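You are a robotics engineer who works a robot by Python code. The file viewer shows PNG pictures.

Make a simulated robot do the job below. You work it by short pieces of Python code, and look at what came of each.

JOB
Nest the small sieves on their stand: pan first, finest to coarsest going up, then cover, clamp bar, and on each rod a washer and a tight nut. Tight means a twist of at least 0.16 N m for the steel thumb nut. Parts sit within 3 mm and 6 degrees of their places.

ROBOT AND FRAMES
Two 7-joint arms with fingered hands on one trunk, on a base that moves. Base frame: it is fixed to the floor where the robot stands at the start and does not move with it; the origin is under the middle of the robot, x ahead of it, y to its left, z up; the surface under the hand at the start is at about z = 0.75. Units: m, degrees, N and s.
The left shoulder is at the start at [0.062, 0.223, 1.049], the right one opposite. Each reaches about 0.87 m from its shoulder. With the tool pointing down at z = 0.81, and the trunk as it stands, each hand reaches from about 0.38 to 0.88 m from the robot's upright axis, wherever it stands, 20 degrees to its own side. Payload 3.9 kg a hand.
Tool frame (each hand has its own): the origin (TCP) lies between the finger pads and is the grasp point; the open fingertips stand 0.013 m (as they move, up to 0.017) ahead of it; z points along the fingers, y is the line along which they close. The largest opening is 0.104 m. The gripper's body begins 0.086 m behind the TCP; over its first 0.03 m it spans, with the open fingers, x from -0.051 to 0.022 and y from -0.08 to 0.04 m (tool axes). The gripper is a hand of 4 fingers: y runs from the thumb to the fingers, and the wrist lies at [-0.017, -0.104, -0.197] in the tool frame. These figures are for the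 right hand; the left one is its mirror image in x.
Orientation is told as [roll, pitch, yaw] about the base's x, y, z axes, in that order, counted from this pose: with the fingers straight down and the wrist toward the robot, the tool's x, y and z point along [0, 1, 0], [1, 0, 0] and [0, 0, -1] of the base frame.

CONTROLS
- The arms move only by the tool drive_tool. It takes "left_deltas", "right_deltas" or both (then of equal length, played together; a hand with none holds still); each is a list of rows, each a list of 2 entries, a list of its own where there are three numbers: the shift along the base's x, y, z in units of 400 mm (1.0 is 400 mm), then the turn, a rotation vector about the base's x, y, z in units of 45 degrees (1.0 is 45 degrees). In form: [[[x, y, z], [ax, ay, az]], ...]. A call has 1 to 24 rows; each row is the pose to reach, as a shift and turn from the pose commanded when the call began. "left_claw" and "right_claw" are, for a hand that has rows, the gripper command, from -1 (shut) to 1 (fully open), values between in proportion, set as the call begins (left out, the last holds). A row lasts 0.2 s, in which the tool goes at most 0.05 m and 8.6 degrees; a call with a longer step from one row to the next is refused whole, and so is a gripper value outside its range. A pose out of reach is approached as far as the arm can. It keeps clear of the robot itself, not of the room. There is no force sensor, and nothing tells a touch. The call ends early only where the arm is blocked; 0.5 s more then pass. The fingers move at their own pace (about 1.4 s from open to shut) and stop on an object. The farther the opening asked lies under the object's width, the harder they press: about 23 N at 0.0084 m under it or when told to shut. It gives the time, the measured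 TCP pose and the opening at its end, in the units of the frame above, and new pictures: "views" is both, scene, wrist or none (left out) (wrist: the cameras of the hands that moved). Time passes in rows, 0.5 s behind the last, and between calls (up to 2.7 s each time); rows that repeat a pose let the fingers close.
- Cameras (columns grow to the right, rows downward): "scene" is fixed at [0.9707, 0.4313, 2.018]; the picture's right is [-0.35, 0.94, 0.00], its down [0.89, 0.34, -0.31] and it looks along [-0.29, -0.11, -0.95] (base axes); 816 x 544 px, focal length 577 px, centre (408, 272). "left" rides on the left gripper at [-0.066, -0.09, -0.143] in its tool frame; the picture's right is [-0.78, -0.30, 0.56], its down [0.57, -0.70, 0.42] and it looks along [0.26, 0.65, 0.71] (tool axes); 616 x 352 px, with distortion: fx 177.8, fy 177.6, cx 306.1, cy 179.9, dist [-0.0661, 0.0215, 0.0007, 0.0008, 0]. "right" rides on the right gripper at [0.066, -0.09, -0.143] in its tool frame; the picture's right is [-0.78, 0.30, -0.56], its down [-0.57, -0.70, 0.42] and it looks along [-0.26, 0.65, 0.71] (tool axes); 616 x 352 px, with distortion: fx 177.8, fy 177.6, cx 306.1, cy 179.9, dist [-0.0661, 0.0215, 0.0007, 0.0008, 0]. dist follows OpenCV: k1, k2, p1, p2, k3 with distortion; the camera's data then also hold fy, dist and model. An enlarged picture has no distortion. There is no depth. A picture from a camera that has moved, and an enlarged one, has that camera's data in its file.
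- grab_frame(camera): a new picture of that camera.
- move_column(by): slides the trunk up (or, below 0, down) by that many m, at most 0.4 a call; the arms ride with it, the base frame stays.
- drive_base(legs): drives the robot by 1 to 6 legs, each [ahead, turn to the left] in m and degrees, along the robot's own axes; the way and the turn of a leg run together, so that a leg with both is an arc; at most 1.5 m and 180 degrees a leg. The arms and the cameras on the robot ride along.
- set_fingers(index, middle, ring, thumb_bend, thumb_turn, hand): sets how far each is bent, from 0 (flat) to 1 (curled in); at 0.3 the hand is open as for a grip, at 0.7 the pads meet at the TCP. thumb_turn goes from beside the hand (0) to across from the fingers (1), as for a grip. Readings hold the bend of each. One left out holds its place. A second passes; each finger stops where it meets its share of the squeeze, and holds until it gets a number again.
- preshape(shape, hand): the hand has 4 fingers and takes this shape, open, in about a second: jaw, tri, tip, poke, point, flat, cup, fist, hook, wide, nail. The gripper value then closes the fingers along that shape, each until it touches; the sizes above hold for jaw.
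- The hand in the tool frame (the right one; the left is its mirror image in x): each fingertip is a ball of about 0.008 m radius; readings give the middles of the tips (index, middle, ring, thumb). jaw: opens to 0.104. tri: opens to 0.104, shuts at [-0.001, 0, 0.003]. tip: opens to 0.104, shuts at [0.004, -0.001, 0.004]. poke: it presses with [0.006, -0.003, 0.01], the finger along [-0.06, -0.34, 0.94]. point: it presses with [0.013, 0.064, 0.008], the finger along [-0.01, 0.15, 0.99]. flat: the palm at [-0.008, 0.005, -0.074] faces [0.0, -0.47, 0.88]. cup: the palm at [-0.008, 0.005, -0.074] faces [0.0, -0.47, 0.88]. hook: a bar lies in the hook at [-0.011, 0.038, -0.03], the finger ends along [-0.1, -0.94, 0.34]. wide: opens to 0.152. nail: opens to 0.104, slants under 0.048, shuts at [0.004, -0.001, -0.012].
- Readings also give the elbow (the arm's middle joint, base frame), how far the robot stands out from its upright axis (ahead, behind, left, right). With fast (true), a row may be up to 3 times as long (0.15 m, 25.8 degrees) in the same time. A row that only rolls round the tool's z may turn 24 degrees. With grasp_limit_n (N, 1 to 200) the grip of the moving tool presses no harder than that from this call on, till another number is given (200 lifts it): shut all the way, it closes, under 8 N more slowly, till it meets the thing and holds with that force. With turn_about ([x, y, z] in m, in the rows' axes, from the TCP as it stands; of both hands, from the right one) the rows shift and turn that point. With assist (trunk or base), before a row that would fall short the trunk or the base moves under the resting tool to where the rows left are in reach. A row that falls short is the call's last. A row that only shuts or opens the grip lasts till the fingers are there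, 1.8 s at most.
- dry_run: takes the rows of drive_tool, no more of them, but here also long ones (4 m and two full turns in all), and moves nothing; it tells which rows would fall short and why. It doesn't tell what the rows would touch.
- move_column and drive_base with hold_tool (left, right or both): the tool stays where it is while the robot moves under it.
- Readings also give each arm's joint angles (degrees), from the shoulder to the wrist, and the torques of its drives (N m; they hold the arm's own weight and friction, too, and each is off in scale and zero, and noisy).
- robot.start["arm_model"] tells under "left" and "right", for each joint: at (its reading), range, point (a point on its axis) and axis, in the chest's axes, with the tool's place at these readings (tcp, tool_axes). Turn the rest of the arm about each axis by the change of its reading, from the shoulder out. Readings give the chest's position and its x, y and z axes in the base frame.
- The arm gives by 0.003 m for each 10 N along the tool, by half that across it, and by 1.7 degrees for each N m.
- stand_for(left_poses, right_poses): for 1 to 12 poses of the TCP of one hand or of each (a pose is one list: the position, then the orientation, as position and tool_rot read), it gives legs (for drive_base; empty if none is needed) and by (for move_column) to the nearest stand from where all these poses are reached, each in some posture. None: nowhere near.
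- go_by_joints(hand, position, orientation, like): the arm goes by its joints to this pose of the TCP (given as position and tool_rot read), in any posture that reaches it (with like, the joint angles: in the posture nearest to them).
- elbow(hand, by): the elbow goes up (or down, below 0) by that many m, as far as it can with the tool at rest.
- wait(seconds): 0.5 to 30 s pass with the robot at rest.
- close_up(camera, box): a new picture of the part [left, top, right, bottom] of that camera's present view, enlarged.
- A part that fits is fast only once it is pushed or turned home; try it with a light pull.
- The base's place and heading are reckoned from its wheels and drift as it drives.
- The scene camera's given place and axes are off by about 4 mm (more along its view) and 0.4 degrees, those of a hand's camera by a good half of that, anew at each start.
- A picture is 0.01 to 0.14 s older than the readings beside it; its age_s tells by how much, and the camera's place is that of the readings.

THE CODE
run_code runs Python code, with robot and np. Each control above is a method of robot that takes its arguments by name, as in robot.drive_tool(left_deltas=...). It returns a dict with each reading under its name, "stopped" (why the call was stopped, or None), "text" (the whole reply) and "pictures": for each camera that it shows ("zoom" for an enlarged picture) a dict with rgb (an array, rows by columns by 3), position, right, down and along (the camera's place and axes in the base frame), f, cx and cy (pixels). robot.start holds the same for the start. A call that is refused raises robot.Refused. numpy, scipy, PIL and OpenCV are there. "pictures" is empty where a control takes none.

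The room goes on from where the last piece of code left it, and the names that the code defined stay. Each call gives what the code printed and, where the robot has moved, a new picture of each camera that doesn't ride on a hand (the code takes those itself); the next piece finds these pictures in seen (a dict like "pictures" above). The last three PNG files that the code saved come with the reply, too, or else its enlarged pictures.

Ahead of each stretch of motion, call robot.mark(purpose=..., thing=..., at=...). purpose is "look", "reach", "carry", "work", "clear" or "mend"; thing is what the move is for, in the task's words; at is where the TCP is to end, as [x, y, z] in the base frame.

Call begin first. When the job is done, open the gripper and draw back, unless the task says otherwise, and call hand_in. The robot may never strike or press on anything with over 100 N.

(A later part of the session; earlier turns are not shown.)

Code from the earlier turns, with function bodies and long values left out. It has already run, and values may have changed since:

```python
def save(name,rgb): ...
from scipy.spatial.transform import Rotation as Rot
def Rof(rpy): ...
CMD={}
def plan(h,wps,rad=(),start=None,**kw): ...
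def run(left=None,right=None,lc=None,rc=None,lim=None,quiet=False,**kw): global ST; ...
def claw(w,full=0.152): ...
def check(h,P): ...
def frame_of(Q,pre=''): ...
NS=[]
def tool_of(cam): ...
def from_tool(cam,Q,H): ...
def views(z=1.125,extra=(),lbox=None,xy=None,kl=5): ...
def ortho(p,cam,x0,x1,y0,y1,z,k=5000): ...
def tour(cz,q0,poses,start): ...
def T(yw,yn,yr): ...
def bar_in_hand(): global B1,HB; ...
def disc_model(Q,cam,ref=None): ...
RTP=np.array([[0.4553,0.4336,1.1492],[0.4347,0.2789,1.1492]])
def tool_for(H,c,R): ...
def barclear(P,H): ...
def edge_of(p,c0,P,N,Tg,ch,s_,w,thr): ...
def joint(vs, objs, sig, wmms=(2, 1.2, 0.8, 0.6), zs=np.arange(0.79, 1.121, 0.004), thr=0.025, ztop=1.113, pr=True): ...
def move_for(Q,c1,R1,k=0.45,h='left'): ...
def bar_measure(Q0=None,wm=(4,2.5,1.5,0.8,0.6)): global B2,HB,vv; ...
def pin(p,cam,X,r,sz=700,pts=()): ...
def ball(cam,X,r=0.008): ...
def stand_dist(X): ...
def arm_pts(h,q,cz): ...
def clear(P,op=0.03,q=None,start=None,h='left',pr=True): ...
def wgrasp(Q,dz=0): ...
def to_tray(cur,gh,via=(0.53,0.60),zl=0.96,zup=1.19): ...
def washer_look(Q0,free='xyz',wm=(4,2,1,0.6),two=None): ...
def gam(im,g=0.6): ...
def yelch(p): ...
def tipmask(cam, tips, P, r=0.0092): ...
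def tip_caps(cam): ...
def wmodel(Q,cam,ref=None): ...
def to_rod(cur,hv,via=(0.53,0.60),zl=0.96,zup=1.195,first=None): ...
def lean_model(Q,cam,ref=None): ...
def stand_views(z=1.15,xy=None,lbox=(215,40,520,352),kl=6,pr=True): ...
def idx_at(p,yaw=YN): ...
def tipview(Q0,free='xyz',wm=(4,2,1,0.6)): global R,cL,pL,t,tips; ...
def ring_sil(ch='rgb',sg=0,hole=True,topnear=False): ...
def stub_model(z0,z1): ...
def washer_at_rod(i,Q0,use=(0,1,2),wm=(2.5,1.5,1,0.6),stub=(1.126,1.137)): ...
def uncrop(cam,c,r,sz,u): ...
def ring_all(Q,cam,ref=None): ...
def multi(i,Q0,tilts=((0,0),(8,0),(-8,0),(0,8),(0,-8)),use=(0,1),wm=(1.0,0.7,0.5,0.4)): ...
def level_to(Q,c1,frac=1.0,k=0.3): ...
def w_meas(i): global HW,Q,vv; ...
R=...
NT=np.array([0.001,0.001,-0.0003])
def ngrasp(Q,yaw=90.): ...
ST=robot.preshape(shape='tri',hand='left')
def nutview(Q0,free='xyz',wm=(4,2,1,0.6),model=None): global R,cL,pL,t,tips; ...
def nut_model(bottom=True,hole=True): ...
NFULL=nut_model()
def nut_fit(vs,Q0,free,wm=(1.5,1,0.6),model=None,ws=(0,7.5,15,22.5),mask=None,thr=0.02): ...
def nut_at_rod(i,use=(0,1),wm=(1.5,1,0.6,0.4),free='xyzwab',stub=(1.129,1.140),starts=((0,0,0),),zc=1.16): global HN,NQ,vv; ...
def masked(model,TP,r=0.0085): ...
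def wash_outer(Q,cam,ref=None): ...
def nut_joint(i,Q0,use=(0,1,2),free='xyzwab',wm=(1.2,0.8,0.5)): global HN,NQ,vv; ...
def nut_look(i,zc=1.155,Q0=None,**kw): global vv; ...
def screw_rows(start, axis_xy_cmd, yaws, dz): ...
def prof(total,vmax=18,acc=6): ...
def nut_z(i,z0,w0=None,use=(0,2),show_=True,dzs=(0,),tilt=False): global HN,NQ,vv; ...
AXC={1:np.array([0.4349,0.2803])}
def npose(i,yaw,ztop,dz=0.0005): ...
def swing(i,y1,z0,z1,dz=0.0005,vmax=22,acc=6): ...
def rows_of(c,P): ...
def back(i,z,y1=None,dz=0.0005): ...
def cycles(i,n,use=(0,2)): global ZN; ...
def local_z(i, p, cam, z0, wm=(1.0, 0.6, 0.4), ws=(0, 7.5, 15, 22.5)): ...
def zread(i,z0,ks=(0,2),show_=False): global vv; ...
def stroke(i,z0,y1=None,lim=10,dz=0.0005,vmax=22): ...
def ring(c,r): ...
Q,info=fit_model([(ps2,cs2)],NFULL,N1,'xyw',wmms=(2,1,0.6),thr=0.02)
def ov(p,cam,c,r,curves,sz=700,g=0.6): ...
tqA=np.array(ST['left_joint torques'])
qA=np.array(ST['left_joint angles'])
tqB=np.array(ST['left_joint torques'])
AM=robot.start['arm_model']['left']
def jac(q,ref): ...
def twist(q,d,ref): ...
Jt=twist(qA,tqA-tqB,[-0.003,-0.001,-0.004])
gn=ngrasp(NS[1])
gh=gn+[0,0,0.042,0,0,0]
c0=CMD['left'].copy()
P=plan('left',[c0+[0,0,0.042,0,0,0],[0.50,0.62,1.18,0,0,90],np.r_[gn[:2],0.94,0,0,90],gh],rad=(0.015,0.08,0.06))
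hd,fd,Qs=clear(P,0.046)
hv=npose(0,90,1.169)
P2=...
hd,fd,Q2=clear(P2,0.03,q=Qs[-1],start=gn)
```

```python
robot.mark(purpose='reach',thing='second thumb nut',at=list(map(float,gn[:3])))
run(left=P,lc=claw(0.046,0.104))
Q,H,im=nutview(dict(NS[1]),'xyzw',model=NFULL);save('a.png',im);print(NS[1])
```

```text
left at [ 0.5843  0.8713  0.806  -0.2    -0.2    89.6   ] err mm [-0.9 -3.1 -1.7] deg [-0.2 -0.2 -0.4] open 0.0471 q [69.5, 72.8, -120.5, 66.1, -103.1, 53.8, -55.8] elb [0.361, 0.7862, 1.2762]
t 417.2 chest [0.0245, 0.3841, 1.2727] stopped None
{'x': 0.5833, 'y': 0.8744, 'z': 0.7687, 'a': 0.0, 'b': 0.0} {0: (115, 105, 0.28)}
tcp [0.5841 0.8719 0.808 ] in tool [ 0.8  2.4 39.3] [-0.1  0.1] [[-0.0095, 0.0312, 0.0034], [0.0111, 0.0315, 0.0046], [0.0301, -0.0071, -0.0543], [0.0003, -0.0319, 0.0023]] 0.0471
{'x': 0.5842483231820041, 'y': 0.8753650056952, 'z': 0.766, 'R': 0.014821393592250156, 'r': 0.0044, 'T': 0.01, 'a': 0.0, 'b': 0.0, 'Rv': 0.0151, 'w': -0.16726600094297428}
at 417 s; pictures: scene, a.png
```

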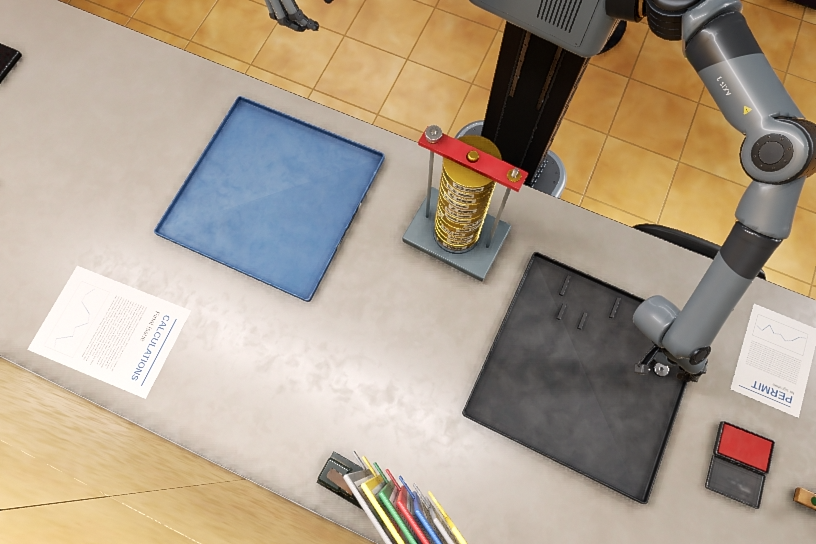

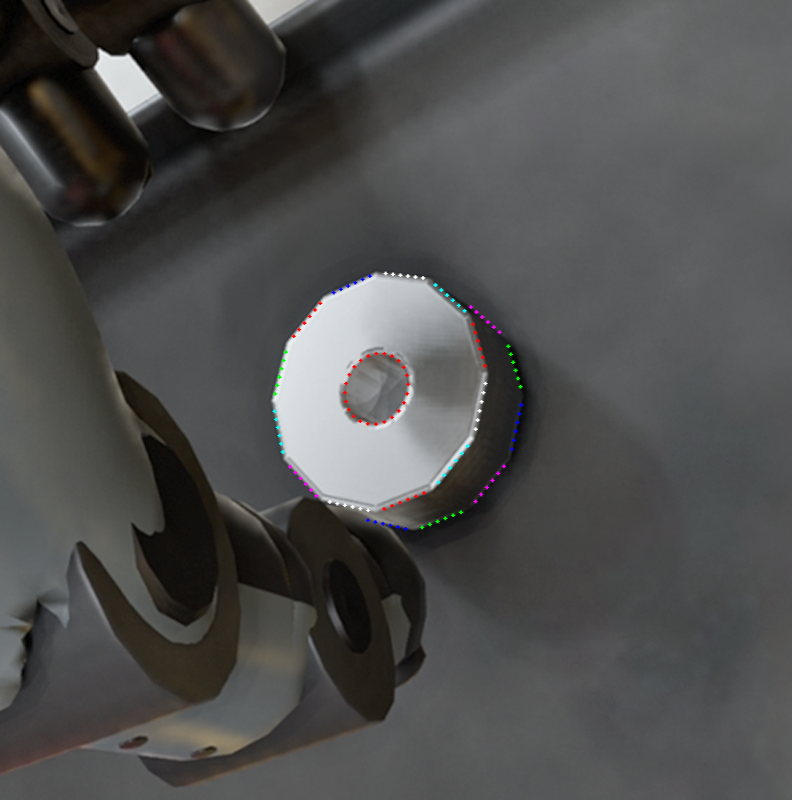

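```python
d=R@(H[0]-np.array([0.0011,0.0003,-0.0005]));g=CMD['left']+np.r_[d,0,0,0];print(g)
robot.mark(purpose='reach',thing='second thumb nut',at=list(map(float,g[:3])))
c0=CMD['left'].copy();f=np.array([0.22,0.55,0.8,0.94,1.0]);Pd=np.array([c0+np.r_[d[:2]*min(1,2*a),d[2]*a,0,0,0] for a in f])
run(left=Pd,lc=claw(0.040,0.104))
Q,H,im=nutview(Q,'xyzw',model=NFULL);save('a.png',im)
```

```text
[ 0.5856  0.8765  0.7679  0.      0.     90.    ]
left at [ 0.5848  0.8752  0.7662 -0.3    -0.2    89.6   ] err mm [-0.8 -1.3 -1.7] deg [-0.3 -0.2 -0.4] open 0.0409 q [63.3, 66.7, -119.1, 57.7, -101.2, 50.4, -56.6] elb [0.3671, 0.7732, 1.2404]
t 418.4 chest [0.0247, 0.3823, 1.2717] stopped None
{'x': 0.5837, 'y': 0.8736, 'z': 0.767, 'a': 0.0, 'b': 0.0} {0: (110, 86, 0.4)}
tcp [0.5848 0.8749 0.766 ] in tool [ 1.  -1.3 -1.1] [-0.3  0.2] [[-0.0089, 0.0281, 0.0047], [0.011, 0.0281, 0.0038], [0.0301, -0.0071, -0.0543], [0.0, -0.0292, 0.0015]] 0.0409
at 418 s; pictures: scene, a.png
```

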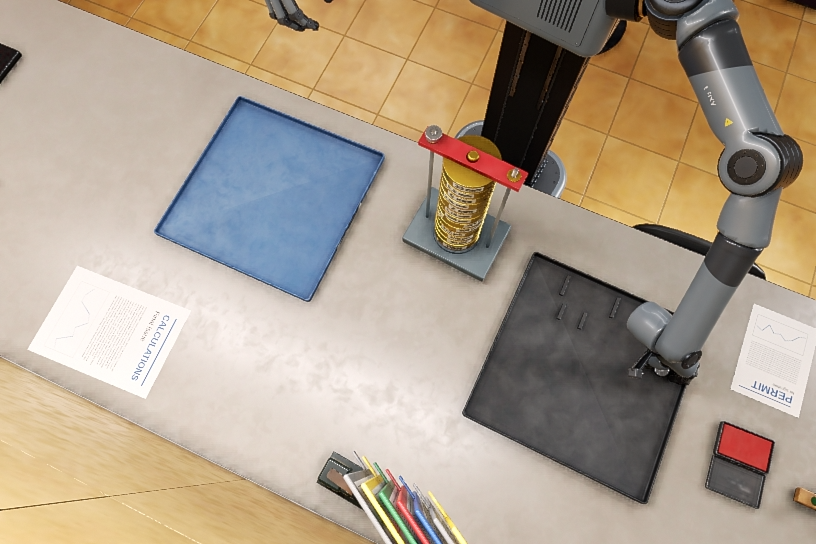

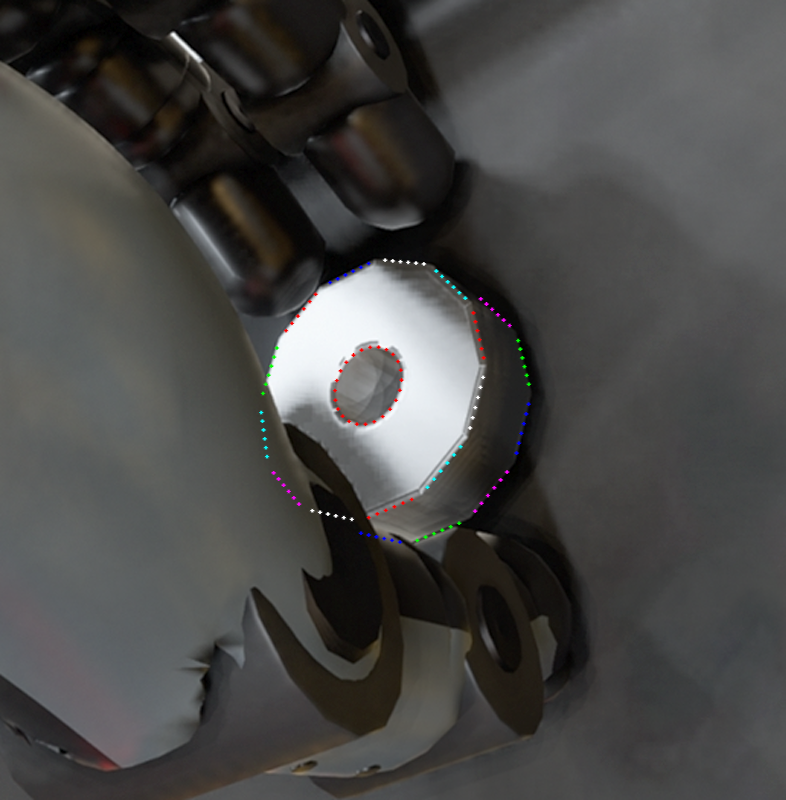

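```python
run(left=[CMD['left'].copy()],lc=-1,lim=12)
Q,H,im=nutview(Q,'xyzwab',model=NFULL,wm=(2.5,1.5,0.8,0.6));save('a.png',im)
```

```text
left at [ 0.5851  0.8757  0.7681 -0.2    -0.1    89.7   ] err mm [-0.5 -0.8  0.2] deg [-0.2 -0.1 -0.3] open 0.0295 q [63.3, 66.7, -119.0, 57.8, -101.2, 50.3, -56.5] elb [0.3671, 0.7732, 1.2404]
t 419.1 chest [0.0249, 0.3822, 1.2716] stopped None
{'x': 0.5841, 'y': 0.8731, 'z': 0.768, 'a': 0.81, 'b': 1.35} {0: (84, 67, 0.25)}
tcp [0.5854 0.8742 0.7662] in tool [ 1.2 -1.2 -1.8] [-1.2  1.5] [[-0.0088, 0.0214, 0.0043], [0.0117, 0.0199, 0.0039], [0.0301, -0.0071, -0.0543], [-0.0007, -0.0234, 0.0026]] 0.0295
at 419 s; pictures: scene, a.png
```

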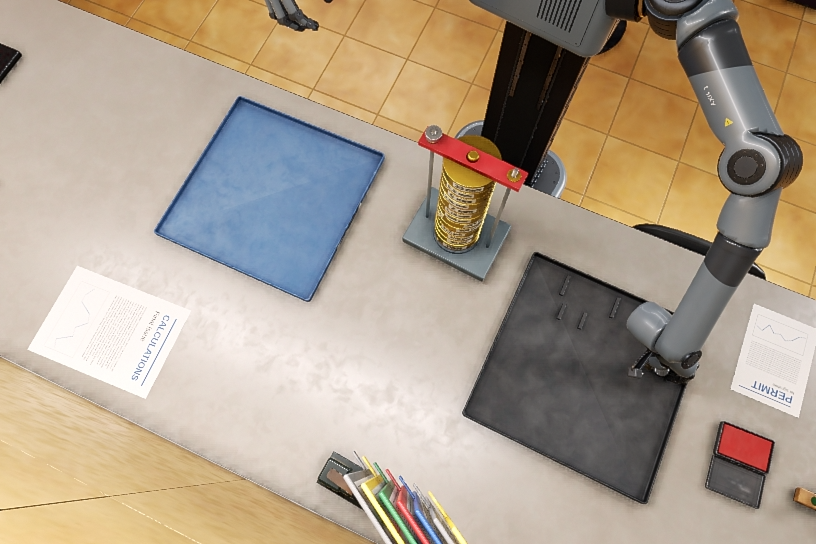

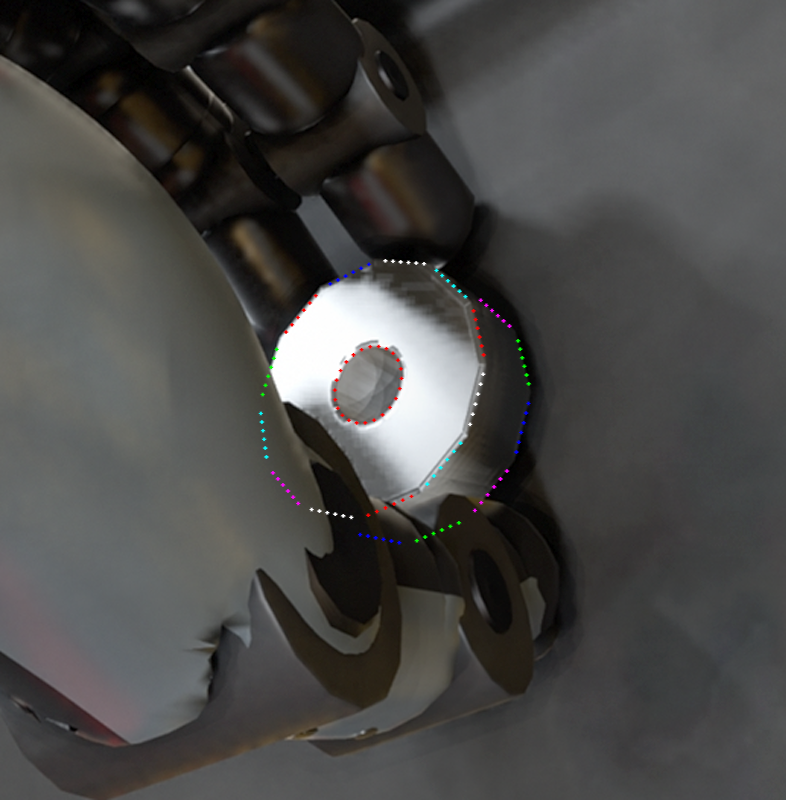

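```python
hv=npose(0,90,1.170)
robot.mark(purpose='carry',thing='second thumb nut',at=list(map(float,hv[:3])))
c0=CMD['left'].copy()
run(left=[c0+[0,0,z,0,0,0] for z in (0.001,0.004,0.012,0.026,0.045)])
Q,H,im=nutview(lambda c:from_tool(c,Q,H),'xyzwab',model=NFULL,wm=(2.5,1.5,0.8,0.6));save('a.png',im)
```

```text
left at [ 0.5857  0.8752  0.812  -0.1    -0.2    89.7   ] err mm [ 0.1 -1.3 -0.9] deg [-0.1 -0.2 -0.3] open 0.0214 q [70.4, 73.1, -121.6, 66.4, -102.6, 53.5, -56.2] elb [0.3574, 0.7854, 1.2807]
t 420.6 chest [0.0249, 0.3842, 1.2729] stopped None
{'x': 0.585, 'y': 0.8712, 'z': 0.8157, 'a': -4.18, 'b': 2.67} {0: (76, 47, 0.51)}
tcp [0.5857 0.8743 0.8126] in tool [ 0.6 -3.  -3. ] [4.  2.9] [[-0.0078, 0.0165, 0.0036], [0.0104, 0.016, 0.0026], [0.0298, -0.0069, -0.0618], [-0.0004, -0.0217, 0.0028]] 0.0214
at 421 s; pictures: scene, a.png
```

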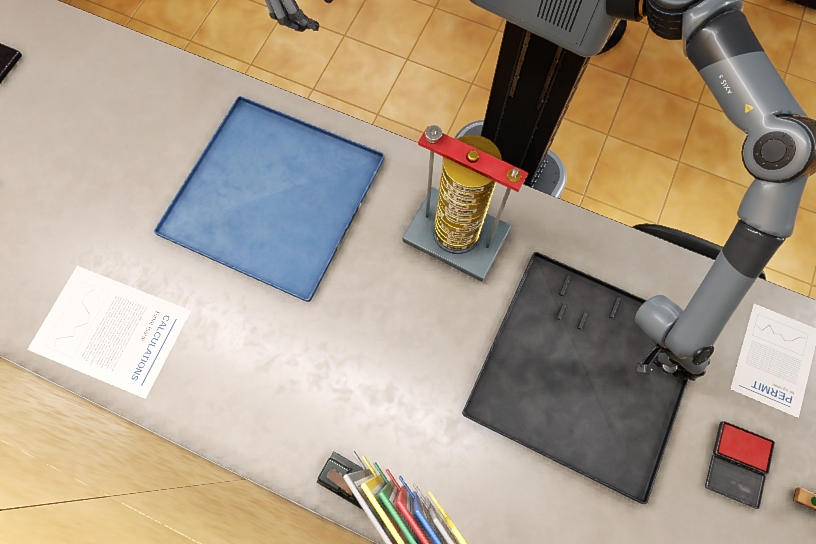

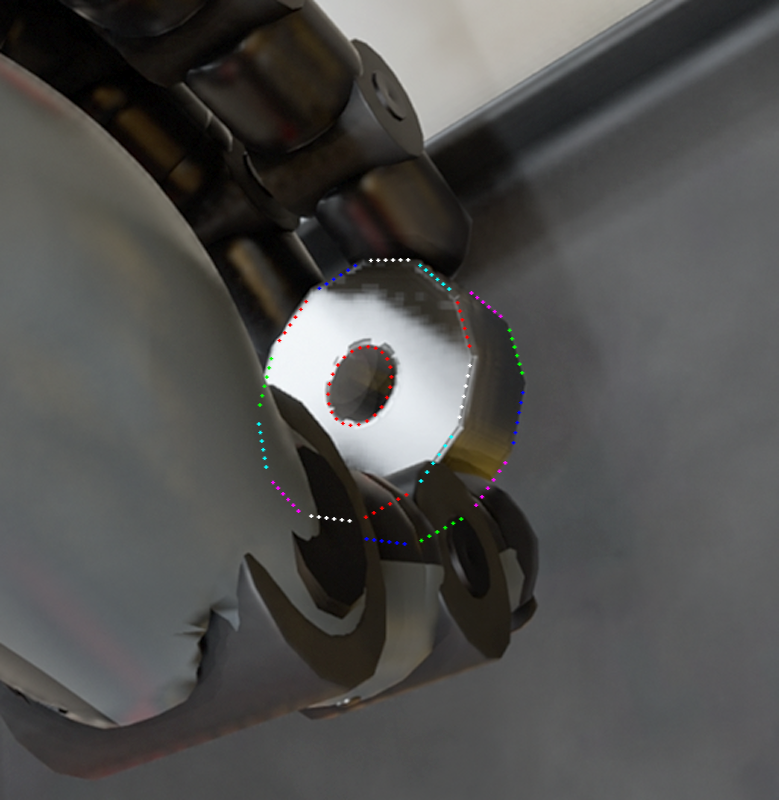

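```python
NQ=dict(Q);HN=H
hv=np.r_[np.r_[RTP[0][:2],1.171]-Rof([0,0,90])@H[0]+[0.0003,0.002,0.003],0,0,90];print(hv)
c0=CMD['left'].copy()
P=plan('left',[np.r_[c0[:2],0.94,0,0,90],[0.50,0.62,1.195,0,0,90],hv+[0,0,0.016,0,0,0],hv],rad=(0.06,0.08,0.010))
print(P[:,:3].round(3));hd,fd,Qs=clear(P,0.03);check('left',P)
robot.mark(purpose='carry',thing='second thumb nut',at=list(map(float,hv[:3])))
run(left=P)
nut_at_rod(0,zc=1.165)
```

```text
[ 0.4562  0.4386  1.171   0.      0.     90.    ]
[[0.586 0.877 0.832]
 [0.586 0.877 0.866]
 [0.585 0.874 0.91 ]
 [0.579 0.858 0.952]
 [0.57  0.83  0.986]
 [0.56  0.799 1.017]
 [0.549 0.768 1.048]
 [0.539 0.736 1.079]
 [0.528 0.705 1.11 ]
 [0.518 0.674 1.141]
 [0.507 0.639 1.168]
 [0.496 0.599 1.185]
 [0.485 0.556 1.192]
 [0.474 0.512 1.19 ]
 [0.464 0.47  1.188]
 [0.457 0.442 1.185]
 [0.456 0.439 1.171]]
rows 17 hand [277, 270, 264, 248, 224, 200, 183, 173, 165, 164, 155, 122, 89, 50, 24, 22, 16] forearm 202 202 margin 4(j6) [ 132.   54. -118.  107.  -63.  101.  -21.]
left at [ 0.4568  0.4392  1.1668 -0.1    -0.3    89.7   ] err mm [ 0.6  0.6 -4.2] deg [-0.1 -0.3 -0.3] open 0.0207 q [128.5, 54.5, -113.7, 107.3, -64.9, 103.4, -19.2] elb [0.3657, 0.6438, 1.4857]
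t 424.5 chest [0.0262, 0.3837, 1.2714] stopped None
predicted [ 1.5  2.  21.4] [-4.1  2.6]
{'x': 0.4562, 'y': 0.438, 'z': 1.1668, 'a': -4.03, 'b': 3.26, 'w': -6.24} {0: (61, 40, 0.7), 1: (82, 54, 0.7)}
rod seen off by [-0.21  0.2 ] {0: (10, 10, 0.38), 1: (11, 8, 0.59)}
bottom - rod top [1.6 3.9 7.6] in tool [ 1.3 -0.7  0.8] [3.9 3.5]
at 425 s; pictures: scene, a.png
```

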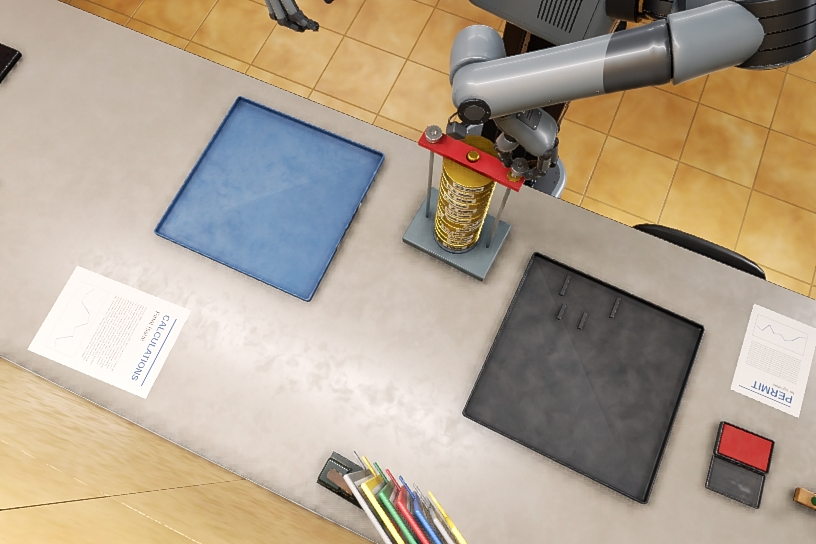

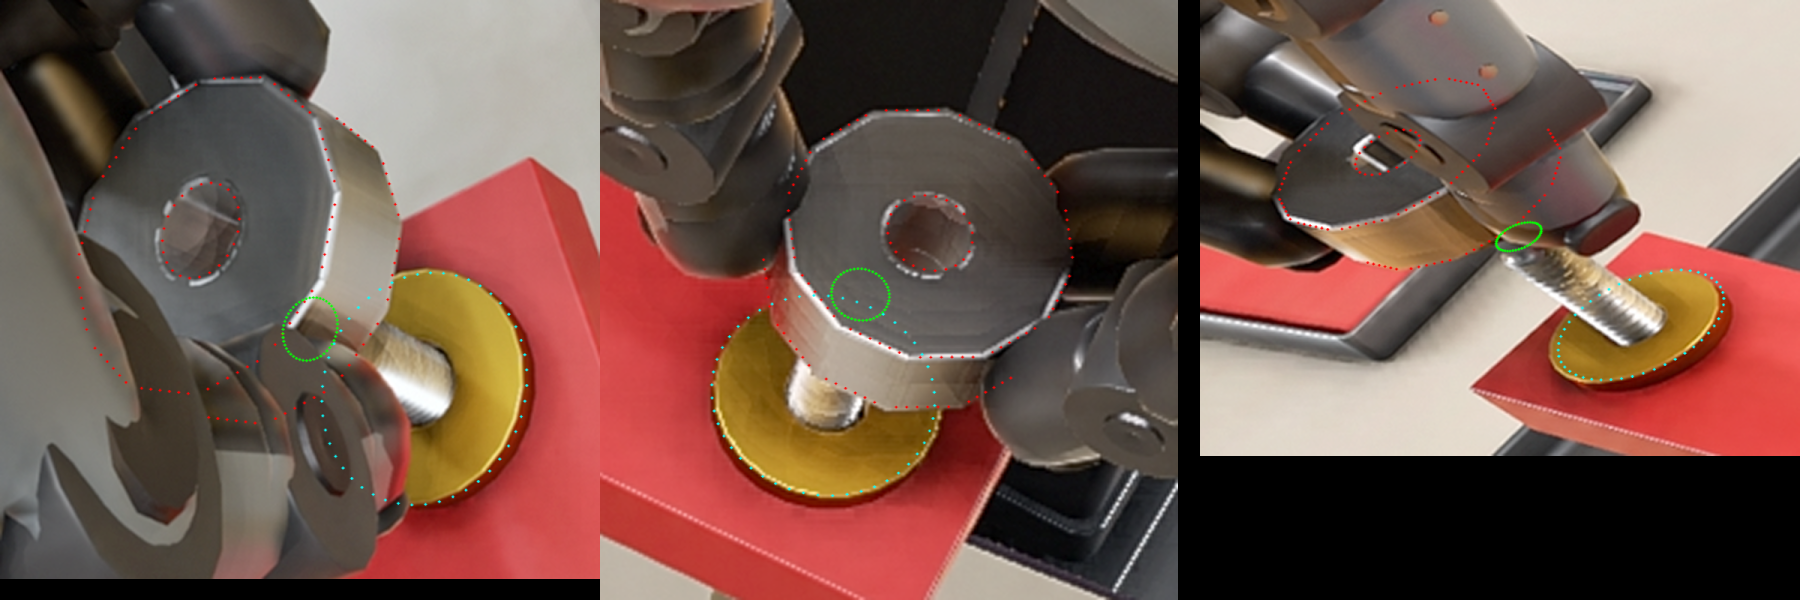

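```python
nut_joint(0,dict(NQ),wm=(1.5,1.0,0.7,0.5))
c,Rq=frame_of(NQ);print('collar mouth - rod top',np.round(1000*(c-Rq[:,2]*0.016-RTP[0]),1),Rq[:,2].round(3))
```

```text
{(0, 0): (63, 40, 0.94), (0, 1): (82, 58, 0.7), (0, 2): (55, 39, 0.71), (1, 0): (93, 85, 0.4), (1, 1): (96, 83, 0.69), (1, 2): (119, 101, 0.33), (2, 0): (106, 78, 0.58), (2, 2): (147, 135, 0.35)} {0: ([-0.1, 0.0, -0.3], [-0.02, -0.01, -0.04], [('L', 44), ('R', 24)]), 2: ([0.3, 0.7, -0.8], [-0.0, 0.01, -0.03], [('R', 58)])}
{'x': 0.4562, 'y': 0.438, 'z': 1.1667, 'a': -3.99, 'b': 2.96, 'w': -6.47} 
bottom - rod top [1.6 3.9 7.5] washer [ -0.3   0.4 -22.5] in tool [ 1.3 -0.7  0.6] [3.9 3.2]
collar mouth - rod top [2.  3.6 1.5] [-0.07   0.052  0.996]
at 425 s; pictures: a.png
```

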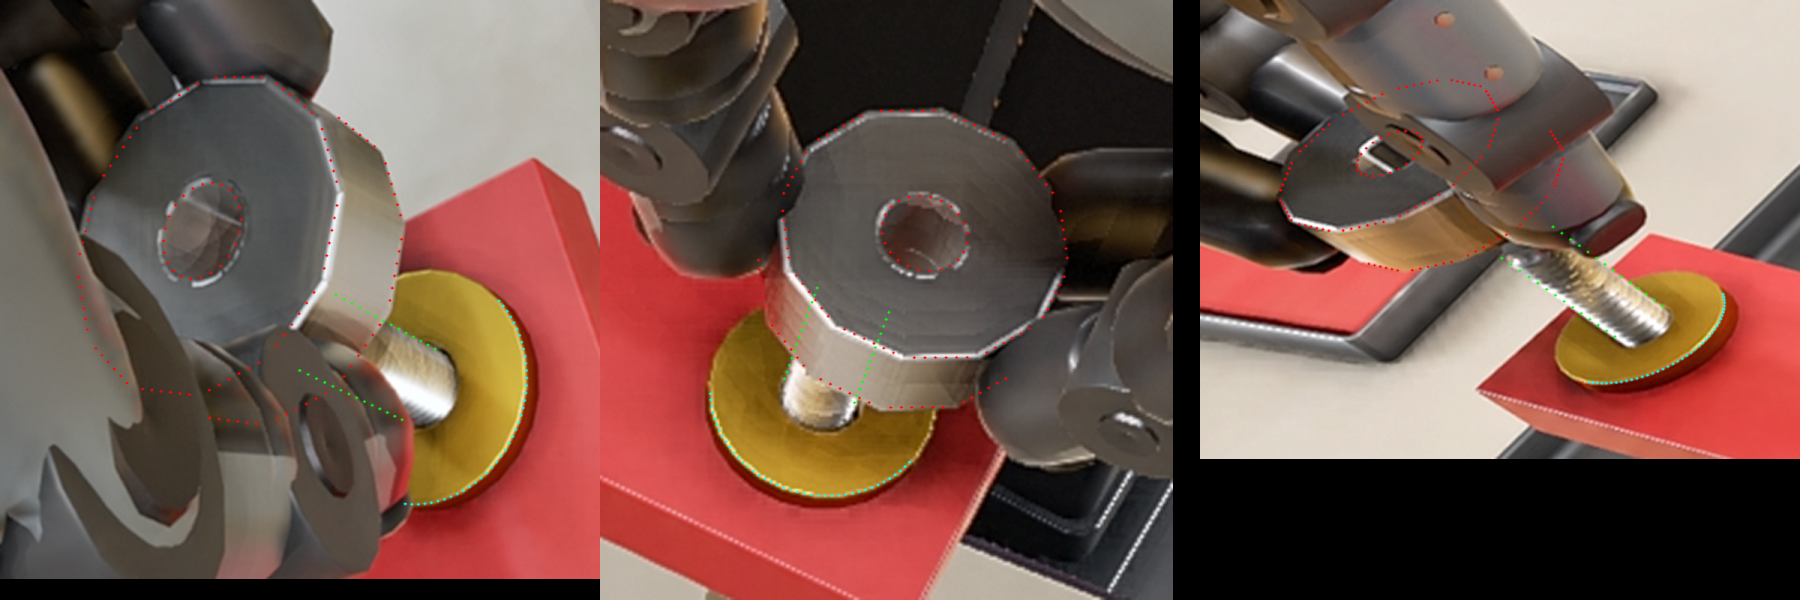

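```python
R1=frame_of(dict(NQ,a=-0.1*NQ['a']*0,b=0.))[1]
g=move_for(NQ,np.r_[RTP[0][:2],1.1672],R1,k=0.0);print(g,CMD['left'])
c0=CMD['left'].copy();Pm=np.array([c0+(g-c0)*a for a in (0.5,1.0)]);Pm[0,2]+=0.0005;clear(Pm,0.03);check('left',Pm)
robot.mark(purpose='carry',thing='second thumb nut',at=list(map(float,g[:3])))
run(left=Pm)
nut_look(0,zc=1.162,wm=(1.5,1.0,0.7,0.5))
c,Rq=frame_of(NQ);print('collar mouth - rod top',np.round(1000*(c-Rq[:,2]*0.016-RTP[0]),1),Rq[:,2].round(3))
```

```text
[ 0.4554  0.4342  1.1715  3.9971 -2.9551 89.8969] [ 0.4562  0.4386  1.171   0.      0.     90.    ]
rows 2 hand [17, 19] forearm 199 199 margin 10(j6) [ 130.   51. -117.  103.  -61.  105.  -24.]
left at [ 0.4551  0.4309  1.169   3.7    -3.2    89.5   ] err mm [-0.3 -3.3 -2.5] deg [-0.3 -0.2 -0.4] open 0.0207 q [127.3, 51.1, -113.7, 103.2, -62.9, 106.7, -21.9] elb [0.3732, 0.6281, 1.4803]
t 425.4 chest [0.0243, 0.3836, 1.272] stopped None
predicted [-0.8 -2.  18.9]
{(0, 0): (67, 40, 0.99), (0, 1): (81, 70, 0.59), (0, 2): (52, 43, 0.59), (1, 0): (93, 86, 0.41), (1, 1): (100, 88, 0.65), (1, 2): (120, 101, 0.33), (2, 0): (110, 81, 0.83), (2, 2): (149, 134, 0.39)} {0: ([-0.1, 0.3, -0.4], [-0.08, 0.04, -0.08], [('L', 10), ('R', 22)]), 2: ([0.1, 0.7, -0.6], [-0.01, 0.01, -0.06], [('R', 53)])}
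{'x': 0.4547, 'y': 0.4316, 'z': 1.168, 'a': -0.75, 'b': -0.09, 'w': -6.6} 
bottom - rod top [-0.5 -2.   8.8] washer [ -0.3   0.4 -22.5] in tool [ 1.1 -0.9  0.2] [4.7 3. ]
collar mouth - rod top [-0.4 -2.   2.8] [-0.013 -0.001  1.   ]
at 425 s; pictures: scene, a.png
```

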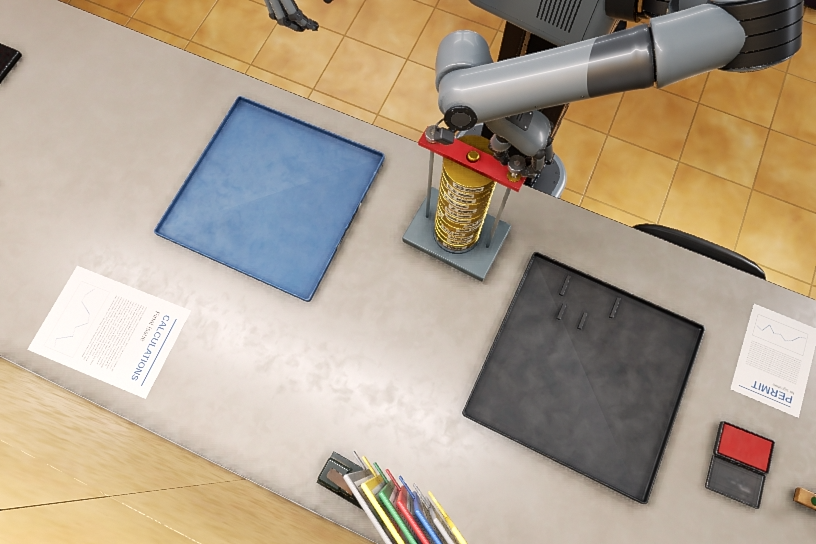

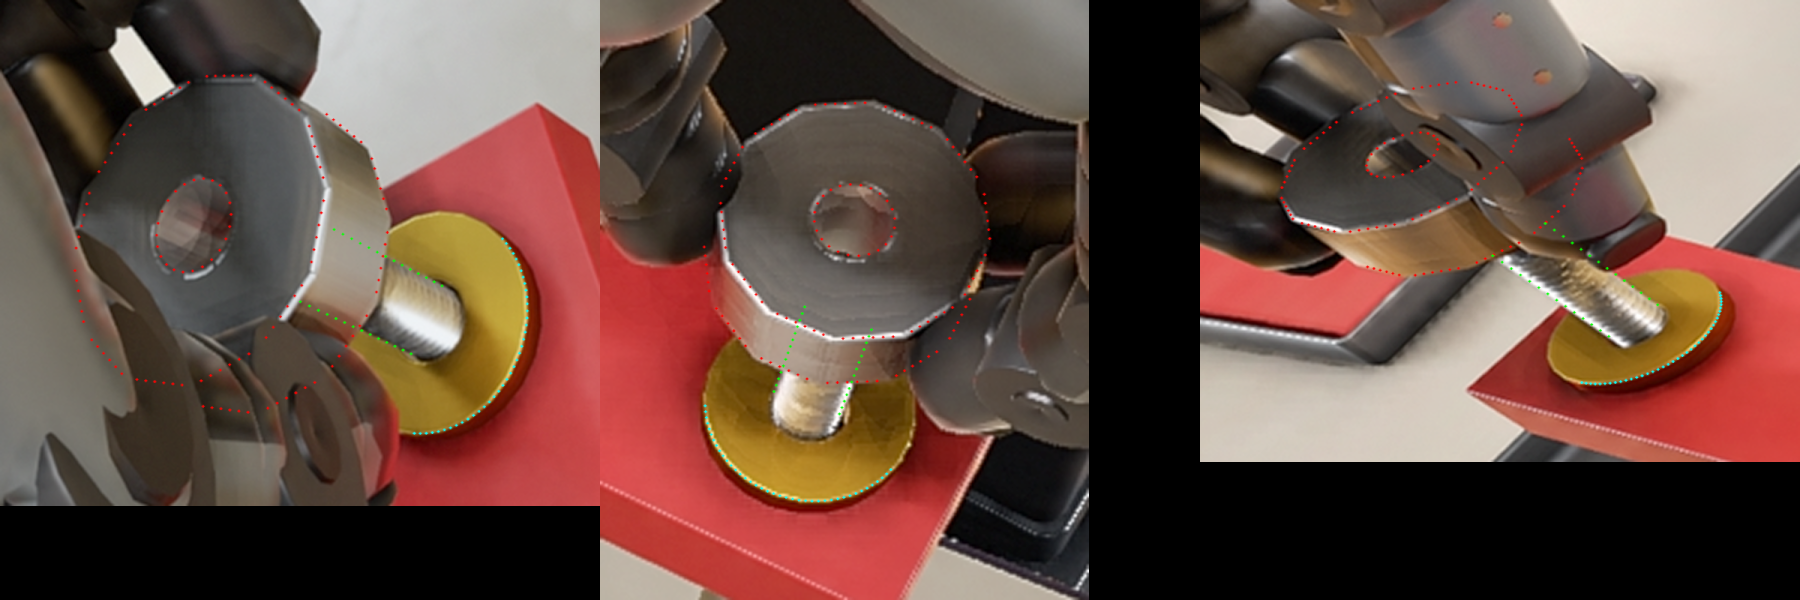

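```python
g=CMD['left']+[0.0003,0.0013,-0.002,0,0,0]
robot.mark(purpose='carry',thing='second thumb nut',at=list(map(float,g[:3])))
run(left=[g])
nut_look(0,zc=1.162,wm=(1.5,1.0,0.7,0.5))
c,Rq=frame_of(NQ);print('collar mouth - rod top',np.round(1000*(c-Rq[:,2]*0.016-RTP[0]),1),Rq[:,2].round(3))
```

```text
left at [ 0.4536  0.4342  1.1684  3.7    -3.     89.6   ] err mm [-2.1 -1.3 -1.1] deg [-0.3 -0.  -0.3] open 0.0207 q [127.2, 51.4, -113.8, 103.7, -63.1, 106.4, -21.7] elb [0.3728, 0.6271, 1.4834]
t 426.1 chest [0.0243, 0.384, 1.272] stopped None
predicted [-1.5 -0.5 17.8]
{(0, 0): (65, 48, 0.61), (0, 1): (78, 68, 0.42), (0, 2): (52, 36, 0.56), (1, 0): (99, 89, 0.39), (1, 1): (102, 89, 0.71), (1, 2): (119, 104, 0.34), (2, 0): (113, 76, 0.61), (2, 2): (149, 135, 0.33)} {0: ([0.0, 0.2, -0.3], [-0.07, 0.05, -0.11], [('L', 16), ('R', 18)]), 2: ([0.4, 0.9, -0.9], [-0.01, 0.02, -0.04], [('R', 54)])}
{'x': 0.4539, 'y': 0.4332, 'z': 1.1664, 'a': -0.92, 'b': 1.23, 'w': -5.49} 
bottom - rod top [-1.3 -0.6  7.2] washer [ -0.3   0.5 -22.6] in tool [ 1.2 -1.   0.4] [4.7 4.2]
collar mouth - rod top [-1.2 -0.7  1.2] [-0.016  0.021  1.   ]
at 426 s; pictures: scene, a.png
```

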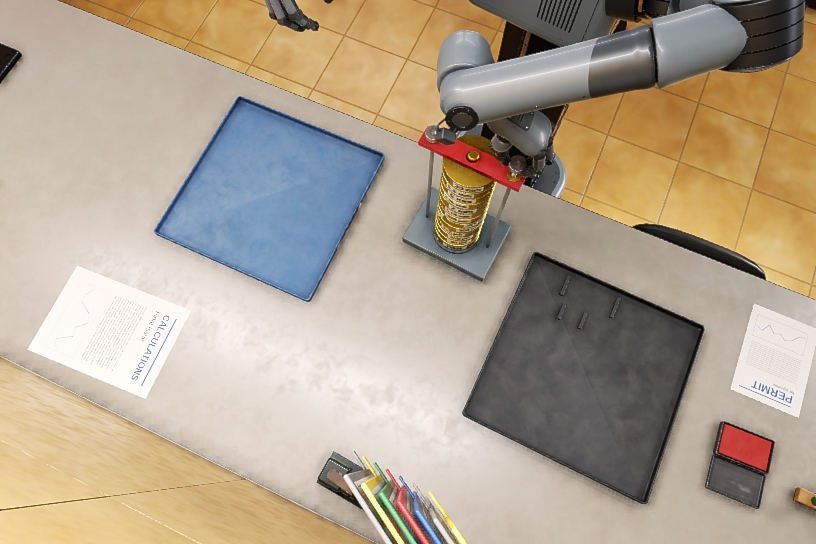

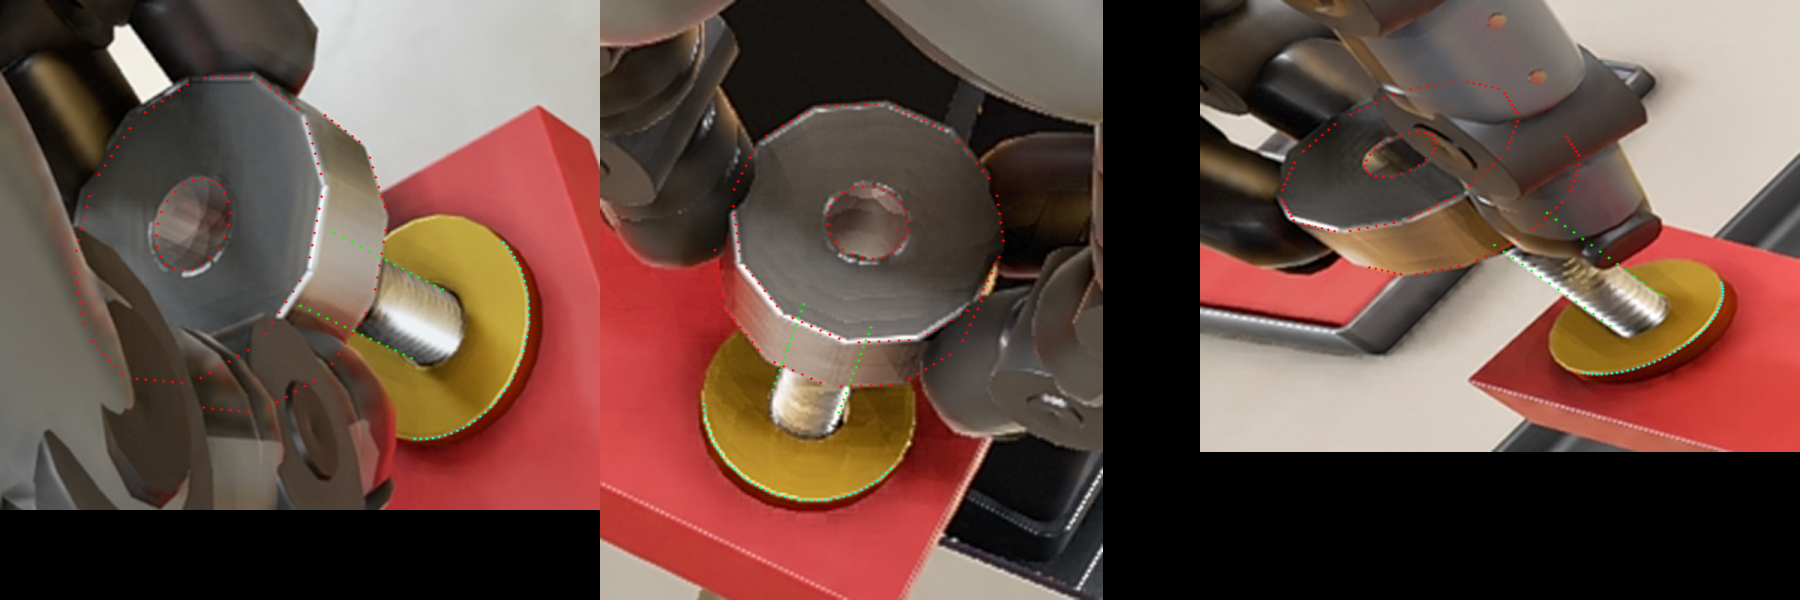

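```python
c0=CMD['left'].copy();Pm=np.array([c0+[0.0009,0.0006,-0.0005,0,0,0],c0+[0.0010,0.0007,-0.0025,0,0,0],c0+[0.0010,0.0007,-0.005,0,0,0]])
robot.mark(purpose='carry',thing='second thumb nut',at=list(map(float,Pm[-1][:3])))
run(left=Pm)
nut_look(0,zc=1.158,wm=(1.5,1.0,0.7,0.5))
c,Rq=frame_of(NQ);print('collar mouth - rod top',np.round(1000*(c-Rq[:,2]*0.016-RTP[0]),1),Rq[:,2].round(3),ST['left_joint torques'])
```

```text
left at [ 0.4556  0.4342  1.1641  3.7    -3.     89.6   ] err mm [-1.1 -2.  -0.4] deg [-0.3 -0.  -0.3] open 0.0207 q [126.7, 51.2, -113.9, 103.7, -63.4, 106.0, -21.5] elb [0.3753, 0.6285, 1.4773]
t 427.0 chest [0.0243, 0.3839, 1.272] stopped None
predicted [-0.6 -0.3 13.2]
{(0, 0): (68, 48, 0.81), (0, 1): (80, 72, 0.48), (0, 2): (51, 41, 0.42), (1, 0): (82, 79, 0.41), (1, 1): (97, 69, 0.82), (1, 2): (114, 97, 0.35), (2, 0): (104, 79, 0.38), (2, 2): (145, 131, 0.28)} {0: ([-0.0, 0.1, -0.2], [-0.04, 0.02, -0.08], [('L', 49), ('R', 14)]), 2: ([0.3, 0.6, -0.7], [-0.0, 0.01, -0.02], [('R', 56)])}
{'x': 0.4548, 'y': 0.4338, 'z': 1.1621, 'a': -0.34, 'b': 0.22, 'w': -6.03} 
bottom - rod top [-0.5  0.1  2.9] washer [ -0.4   0.6 -22.6] in tool [ 1.2 -0.6  0.6] [4.  3.3]
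collar mouth - rod top [-0.4  0.1 -3.1] [-0.006  0.004  1.   ] [12.44, 3.45, 6.83, -3.42, 0.48, 0.72, -0.03]
at 427 s; pictures: scene, a.png
```

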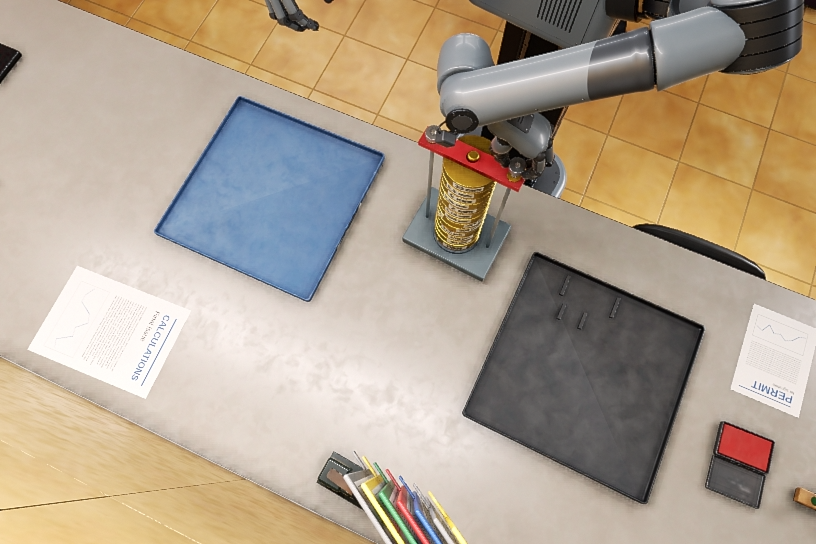

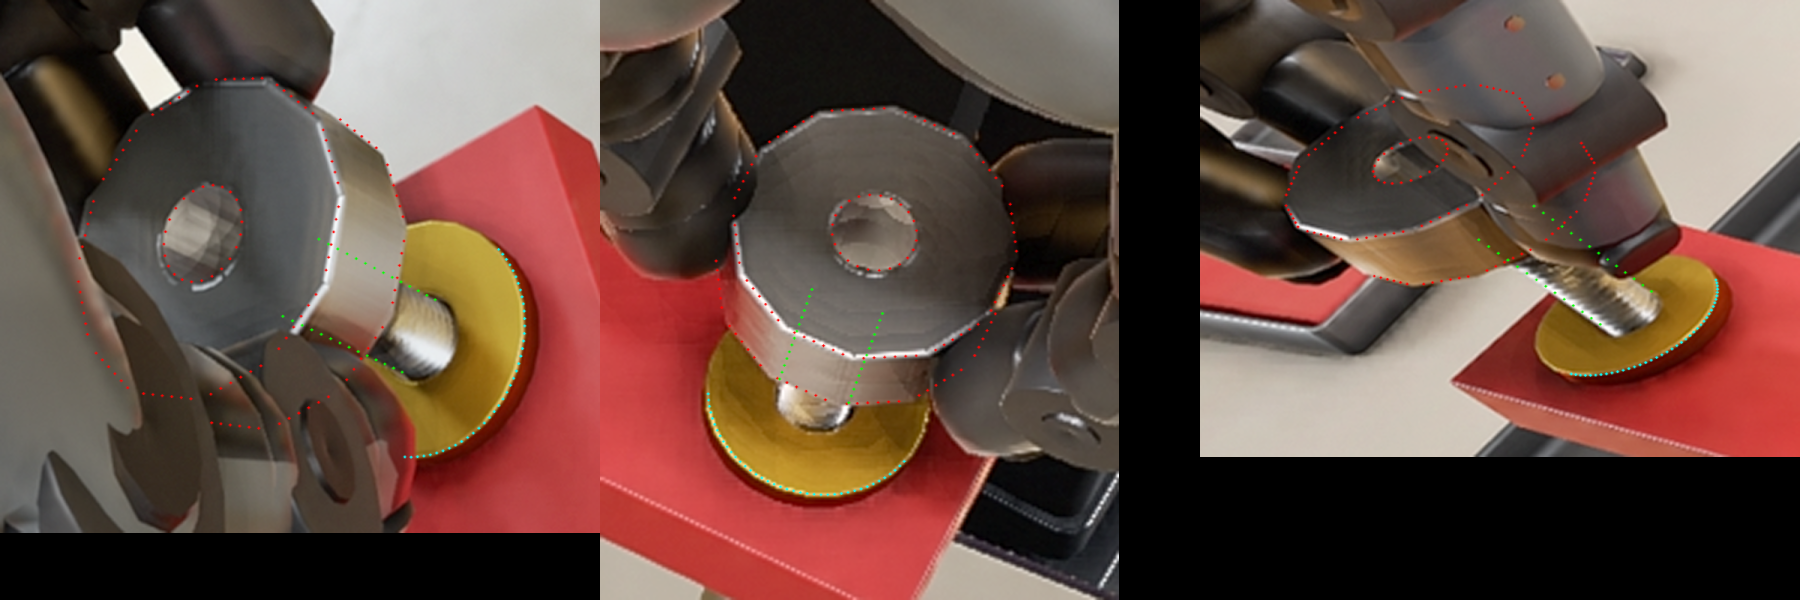

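```python
c0=CMD['left'].copy();Pm=np.array([c0+[0.0002,0,-z,0,0,0] for z in (0.003,0.007,0.011,0.014,0.0155)])
robot.mark(purpose='carry',thing='second thumb nut',at=list(map(float,Pm[-1][:3])))
run(left=Pm)
nut_look(0,zc=1.148,wm=(1.5,1.0,0.7,0.5));print(ST['left_joint torques'],ST['left_fingertips'])
```

```text
left at [ 0.4559  0.4344  1.15    3.7    -3.     89.6   ] err mm [-1.  -1.8  1. ] deg [-0.3 -0.  -0.3] open 0.0202 q [125.3, 50.3, -114.2, 103.9, -64.1, 104.5, -20.6] elb [0.375, 0.6255, 1.4759]
t 428.1 chest [0.0243, 0.384, 1.272] stopped None
predicted [-0.2 -0.1 -1.8]
{(0, 0): (63, 48, 0.49), (0, 1): (79, 69, 0.59), (0, 2): (49, 35, 0.47), (1, 0): (57, 53, 0.34), (1, 1): (82, 67, 0.73), (1, 2): (70, 56, 0.39), (2, 0): (101, 66, 0.63), (2, 2): (137, 113, 0.34)} {0: ([-0.1, 0.0, -0.2], [-0.02, -0.01, -0.06], [('L', 56), ('R', 13)]), 2: ([0.6, 0.9, -1.3], [-0.0, 0.01, -0.02], [('R', 57)])}
{'x': 0.455, 'y': 0.4337, 'z': 1.1473, 'a': -1.63, 'b': 2.85, 'w': -6.74} 
bottom - rod top [  0.   -0.4 -11.9] washer [ -0.4   0.5 -22.7] in tool [ 1.2 -0.4  0.5] [5.3 5.9]
[12.33, 3.9, 6.91, -3.45, 0.3, 0.58, 0.01] [[-0.0078, 0.0165, 0.0036], [0.0109, 0.0152, 0.0039], [0.03, -0.0041, -0.0636], [-0.0005, -0.0209, 0.0032]]
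at 428 s; pictures: scene, a.png
```

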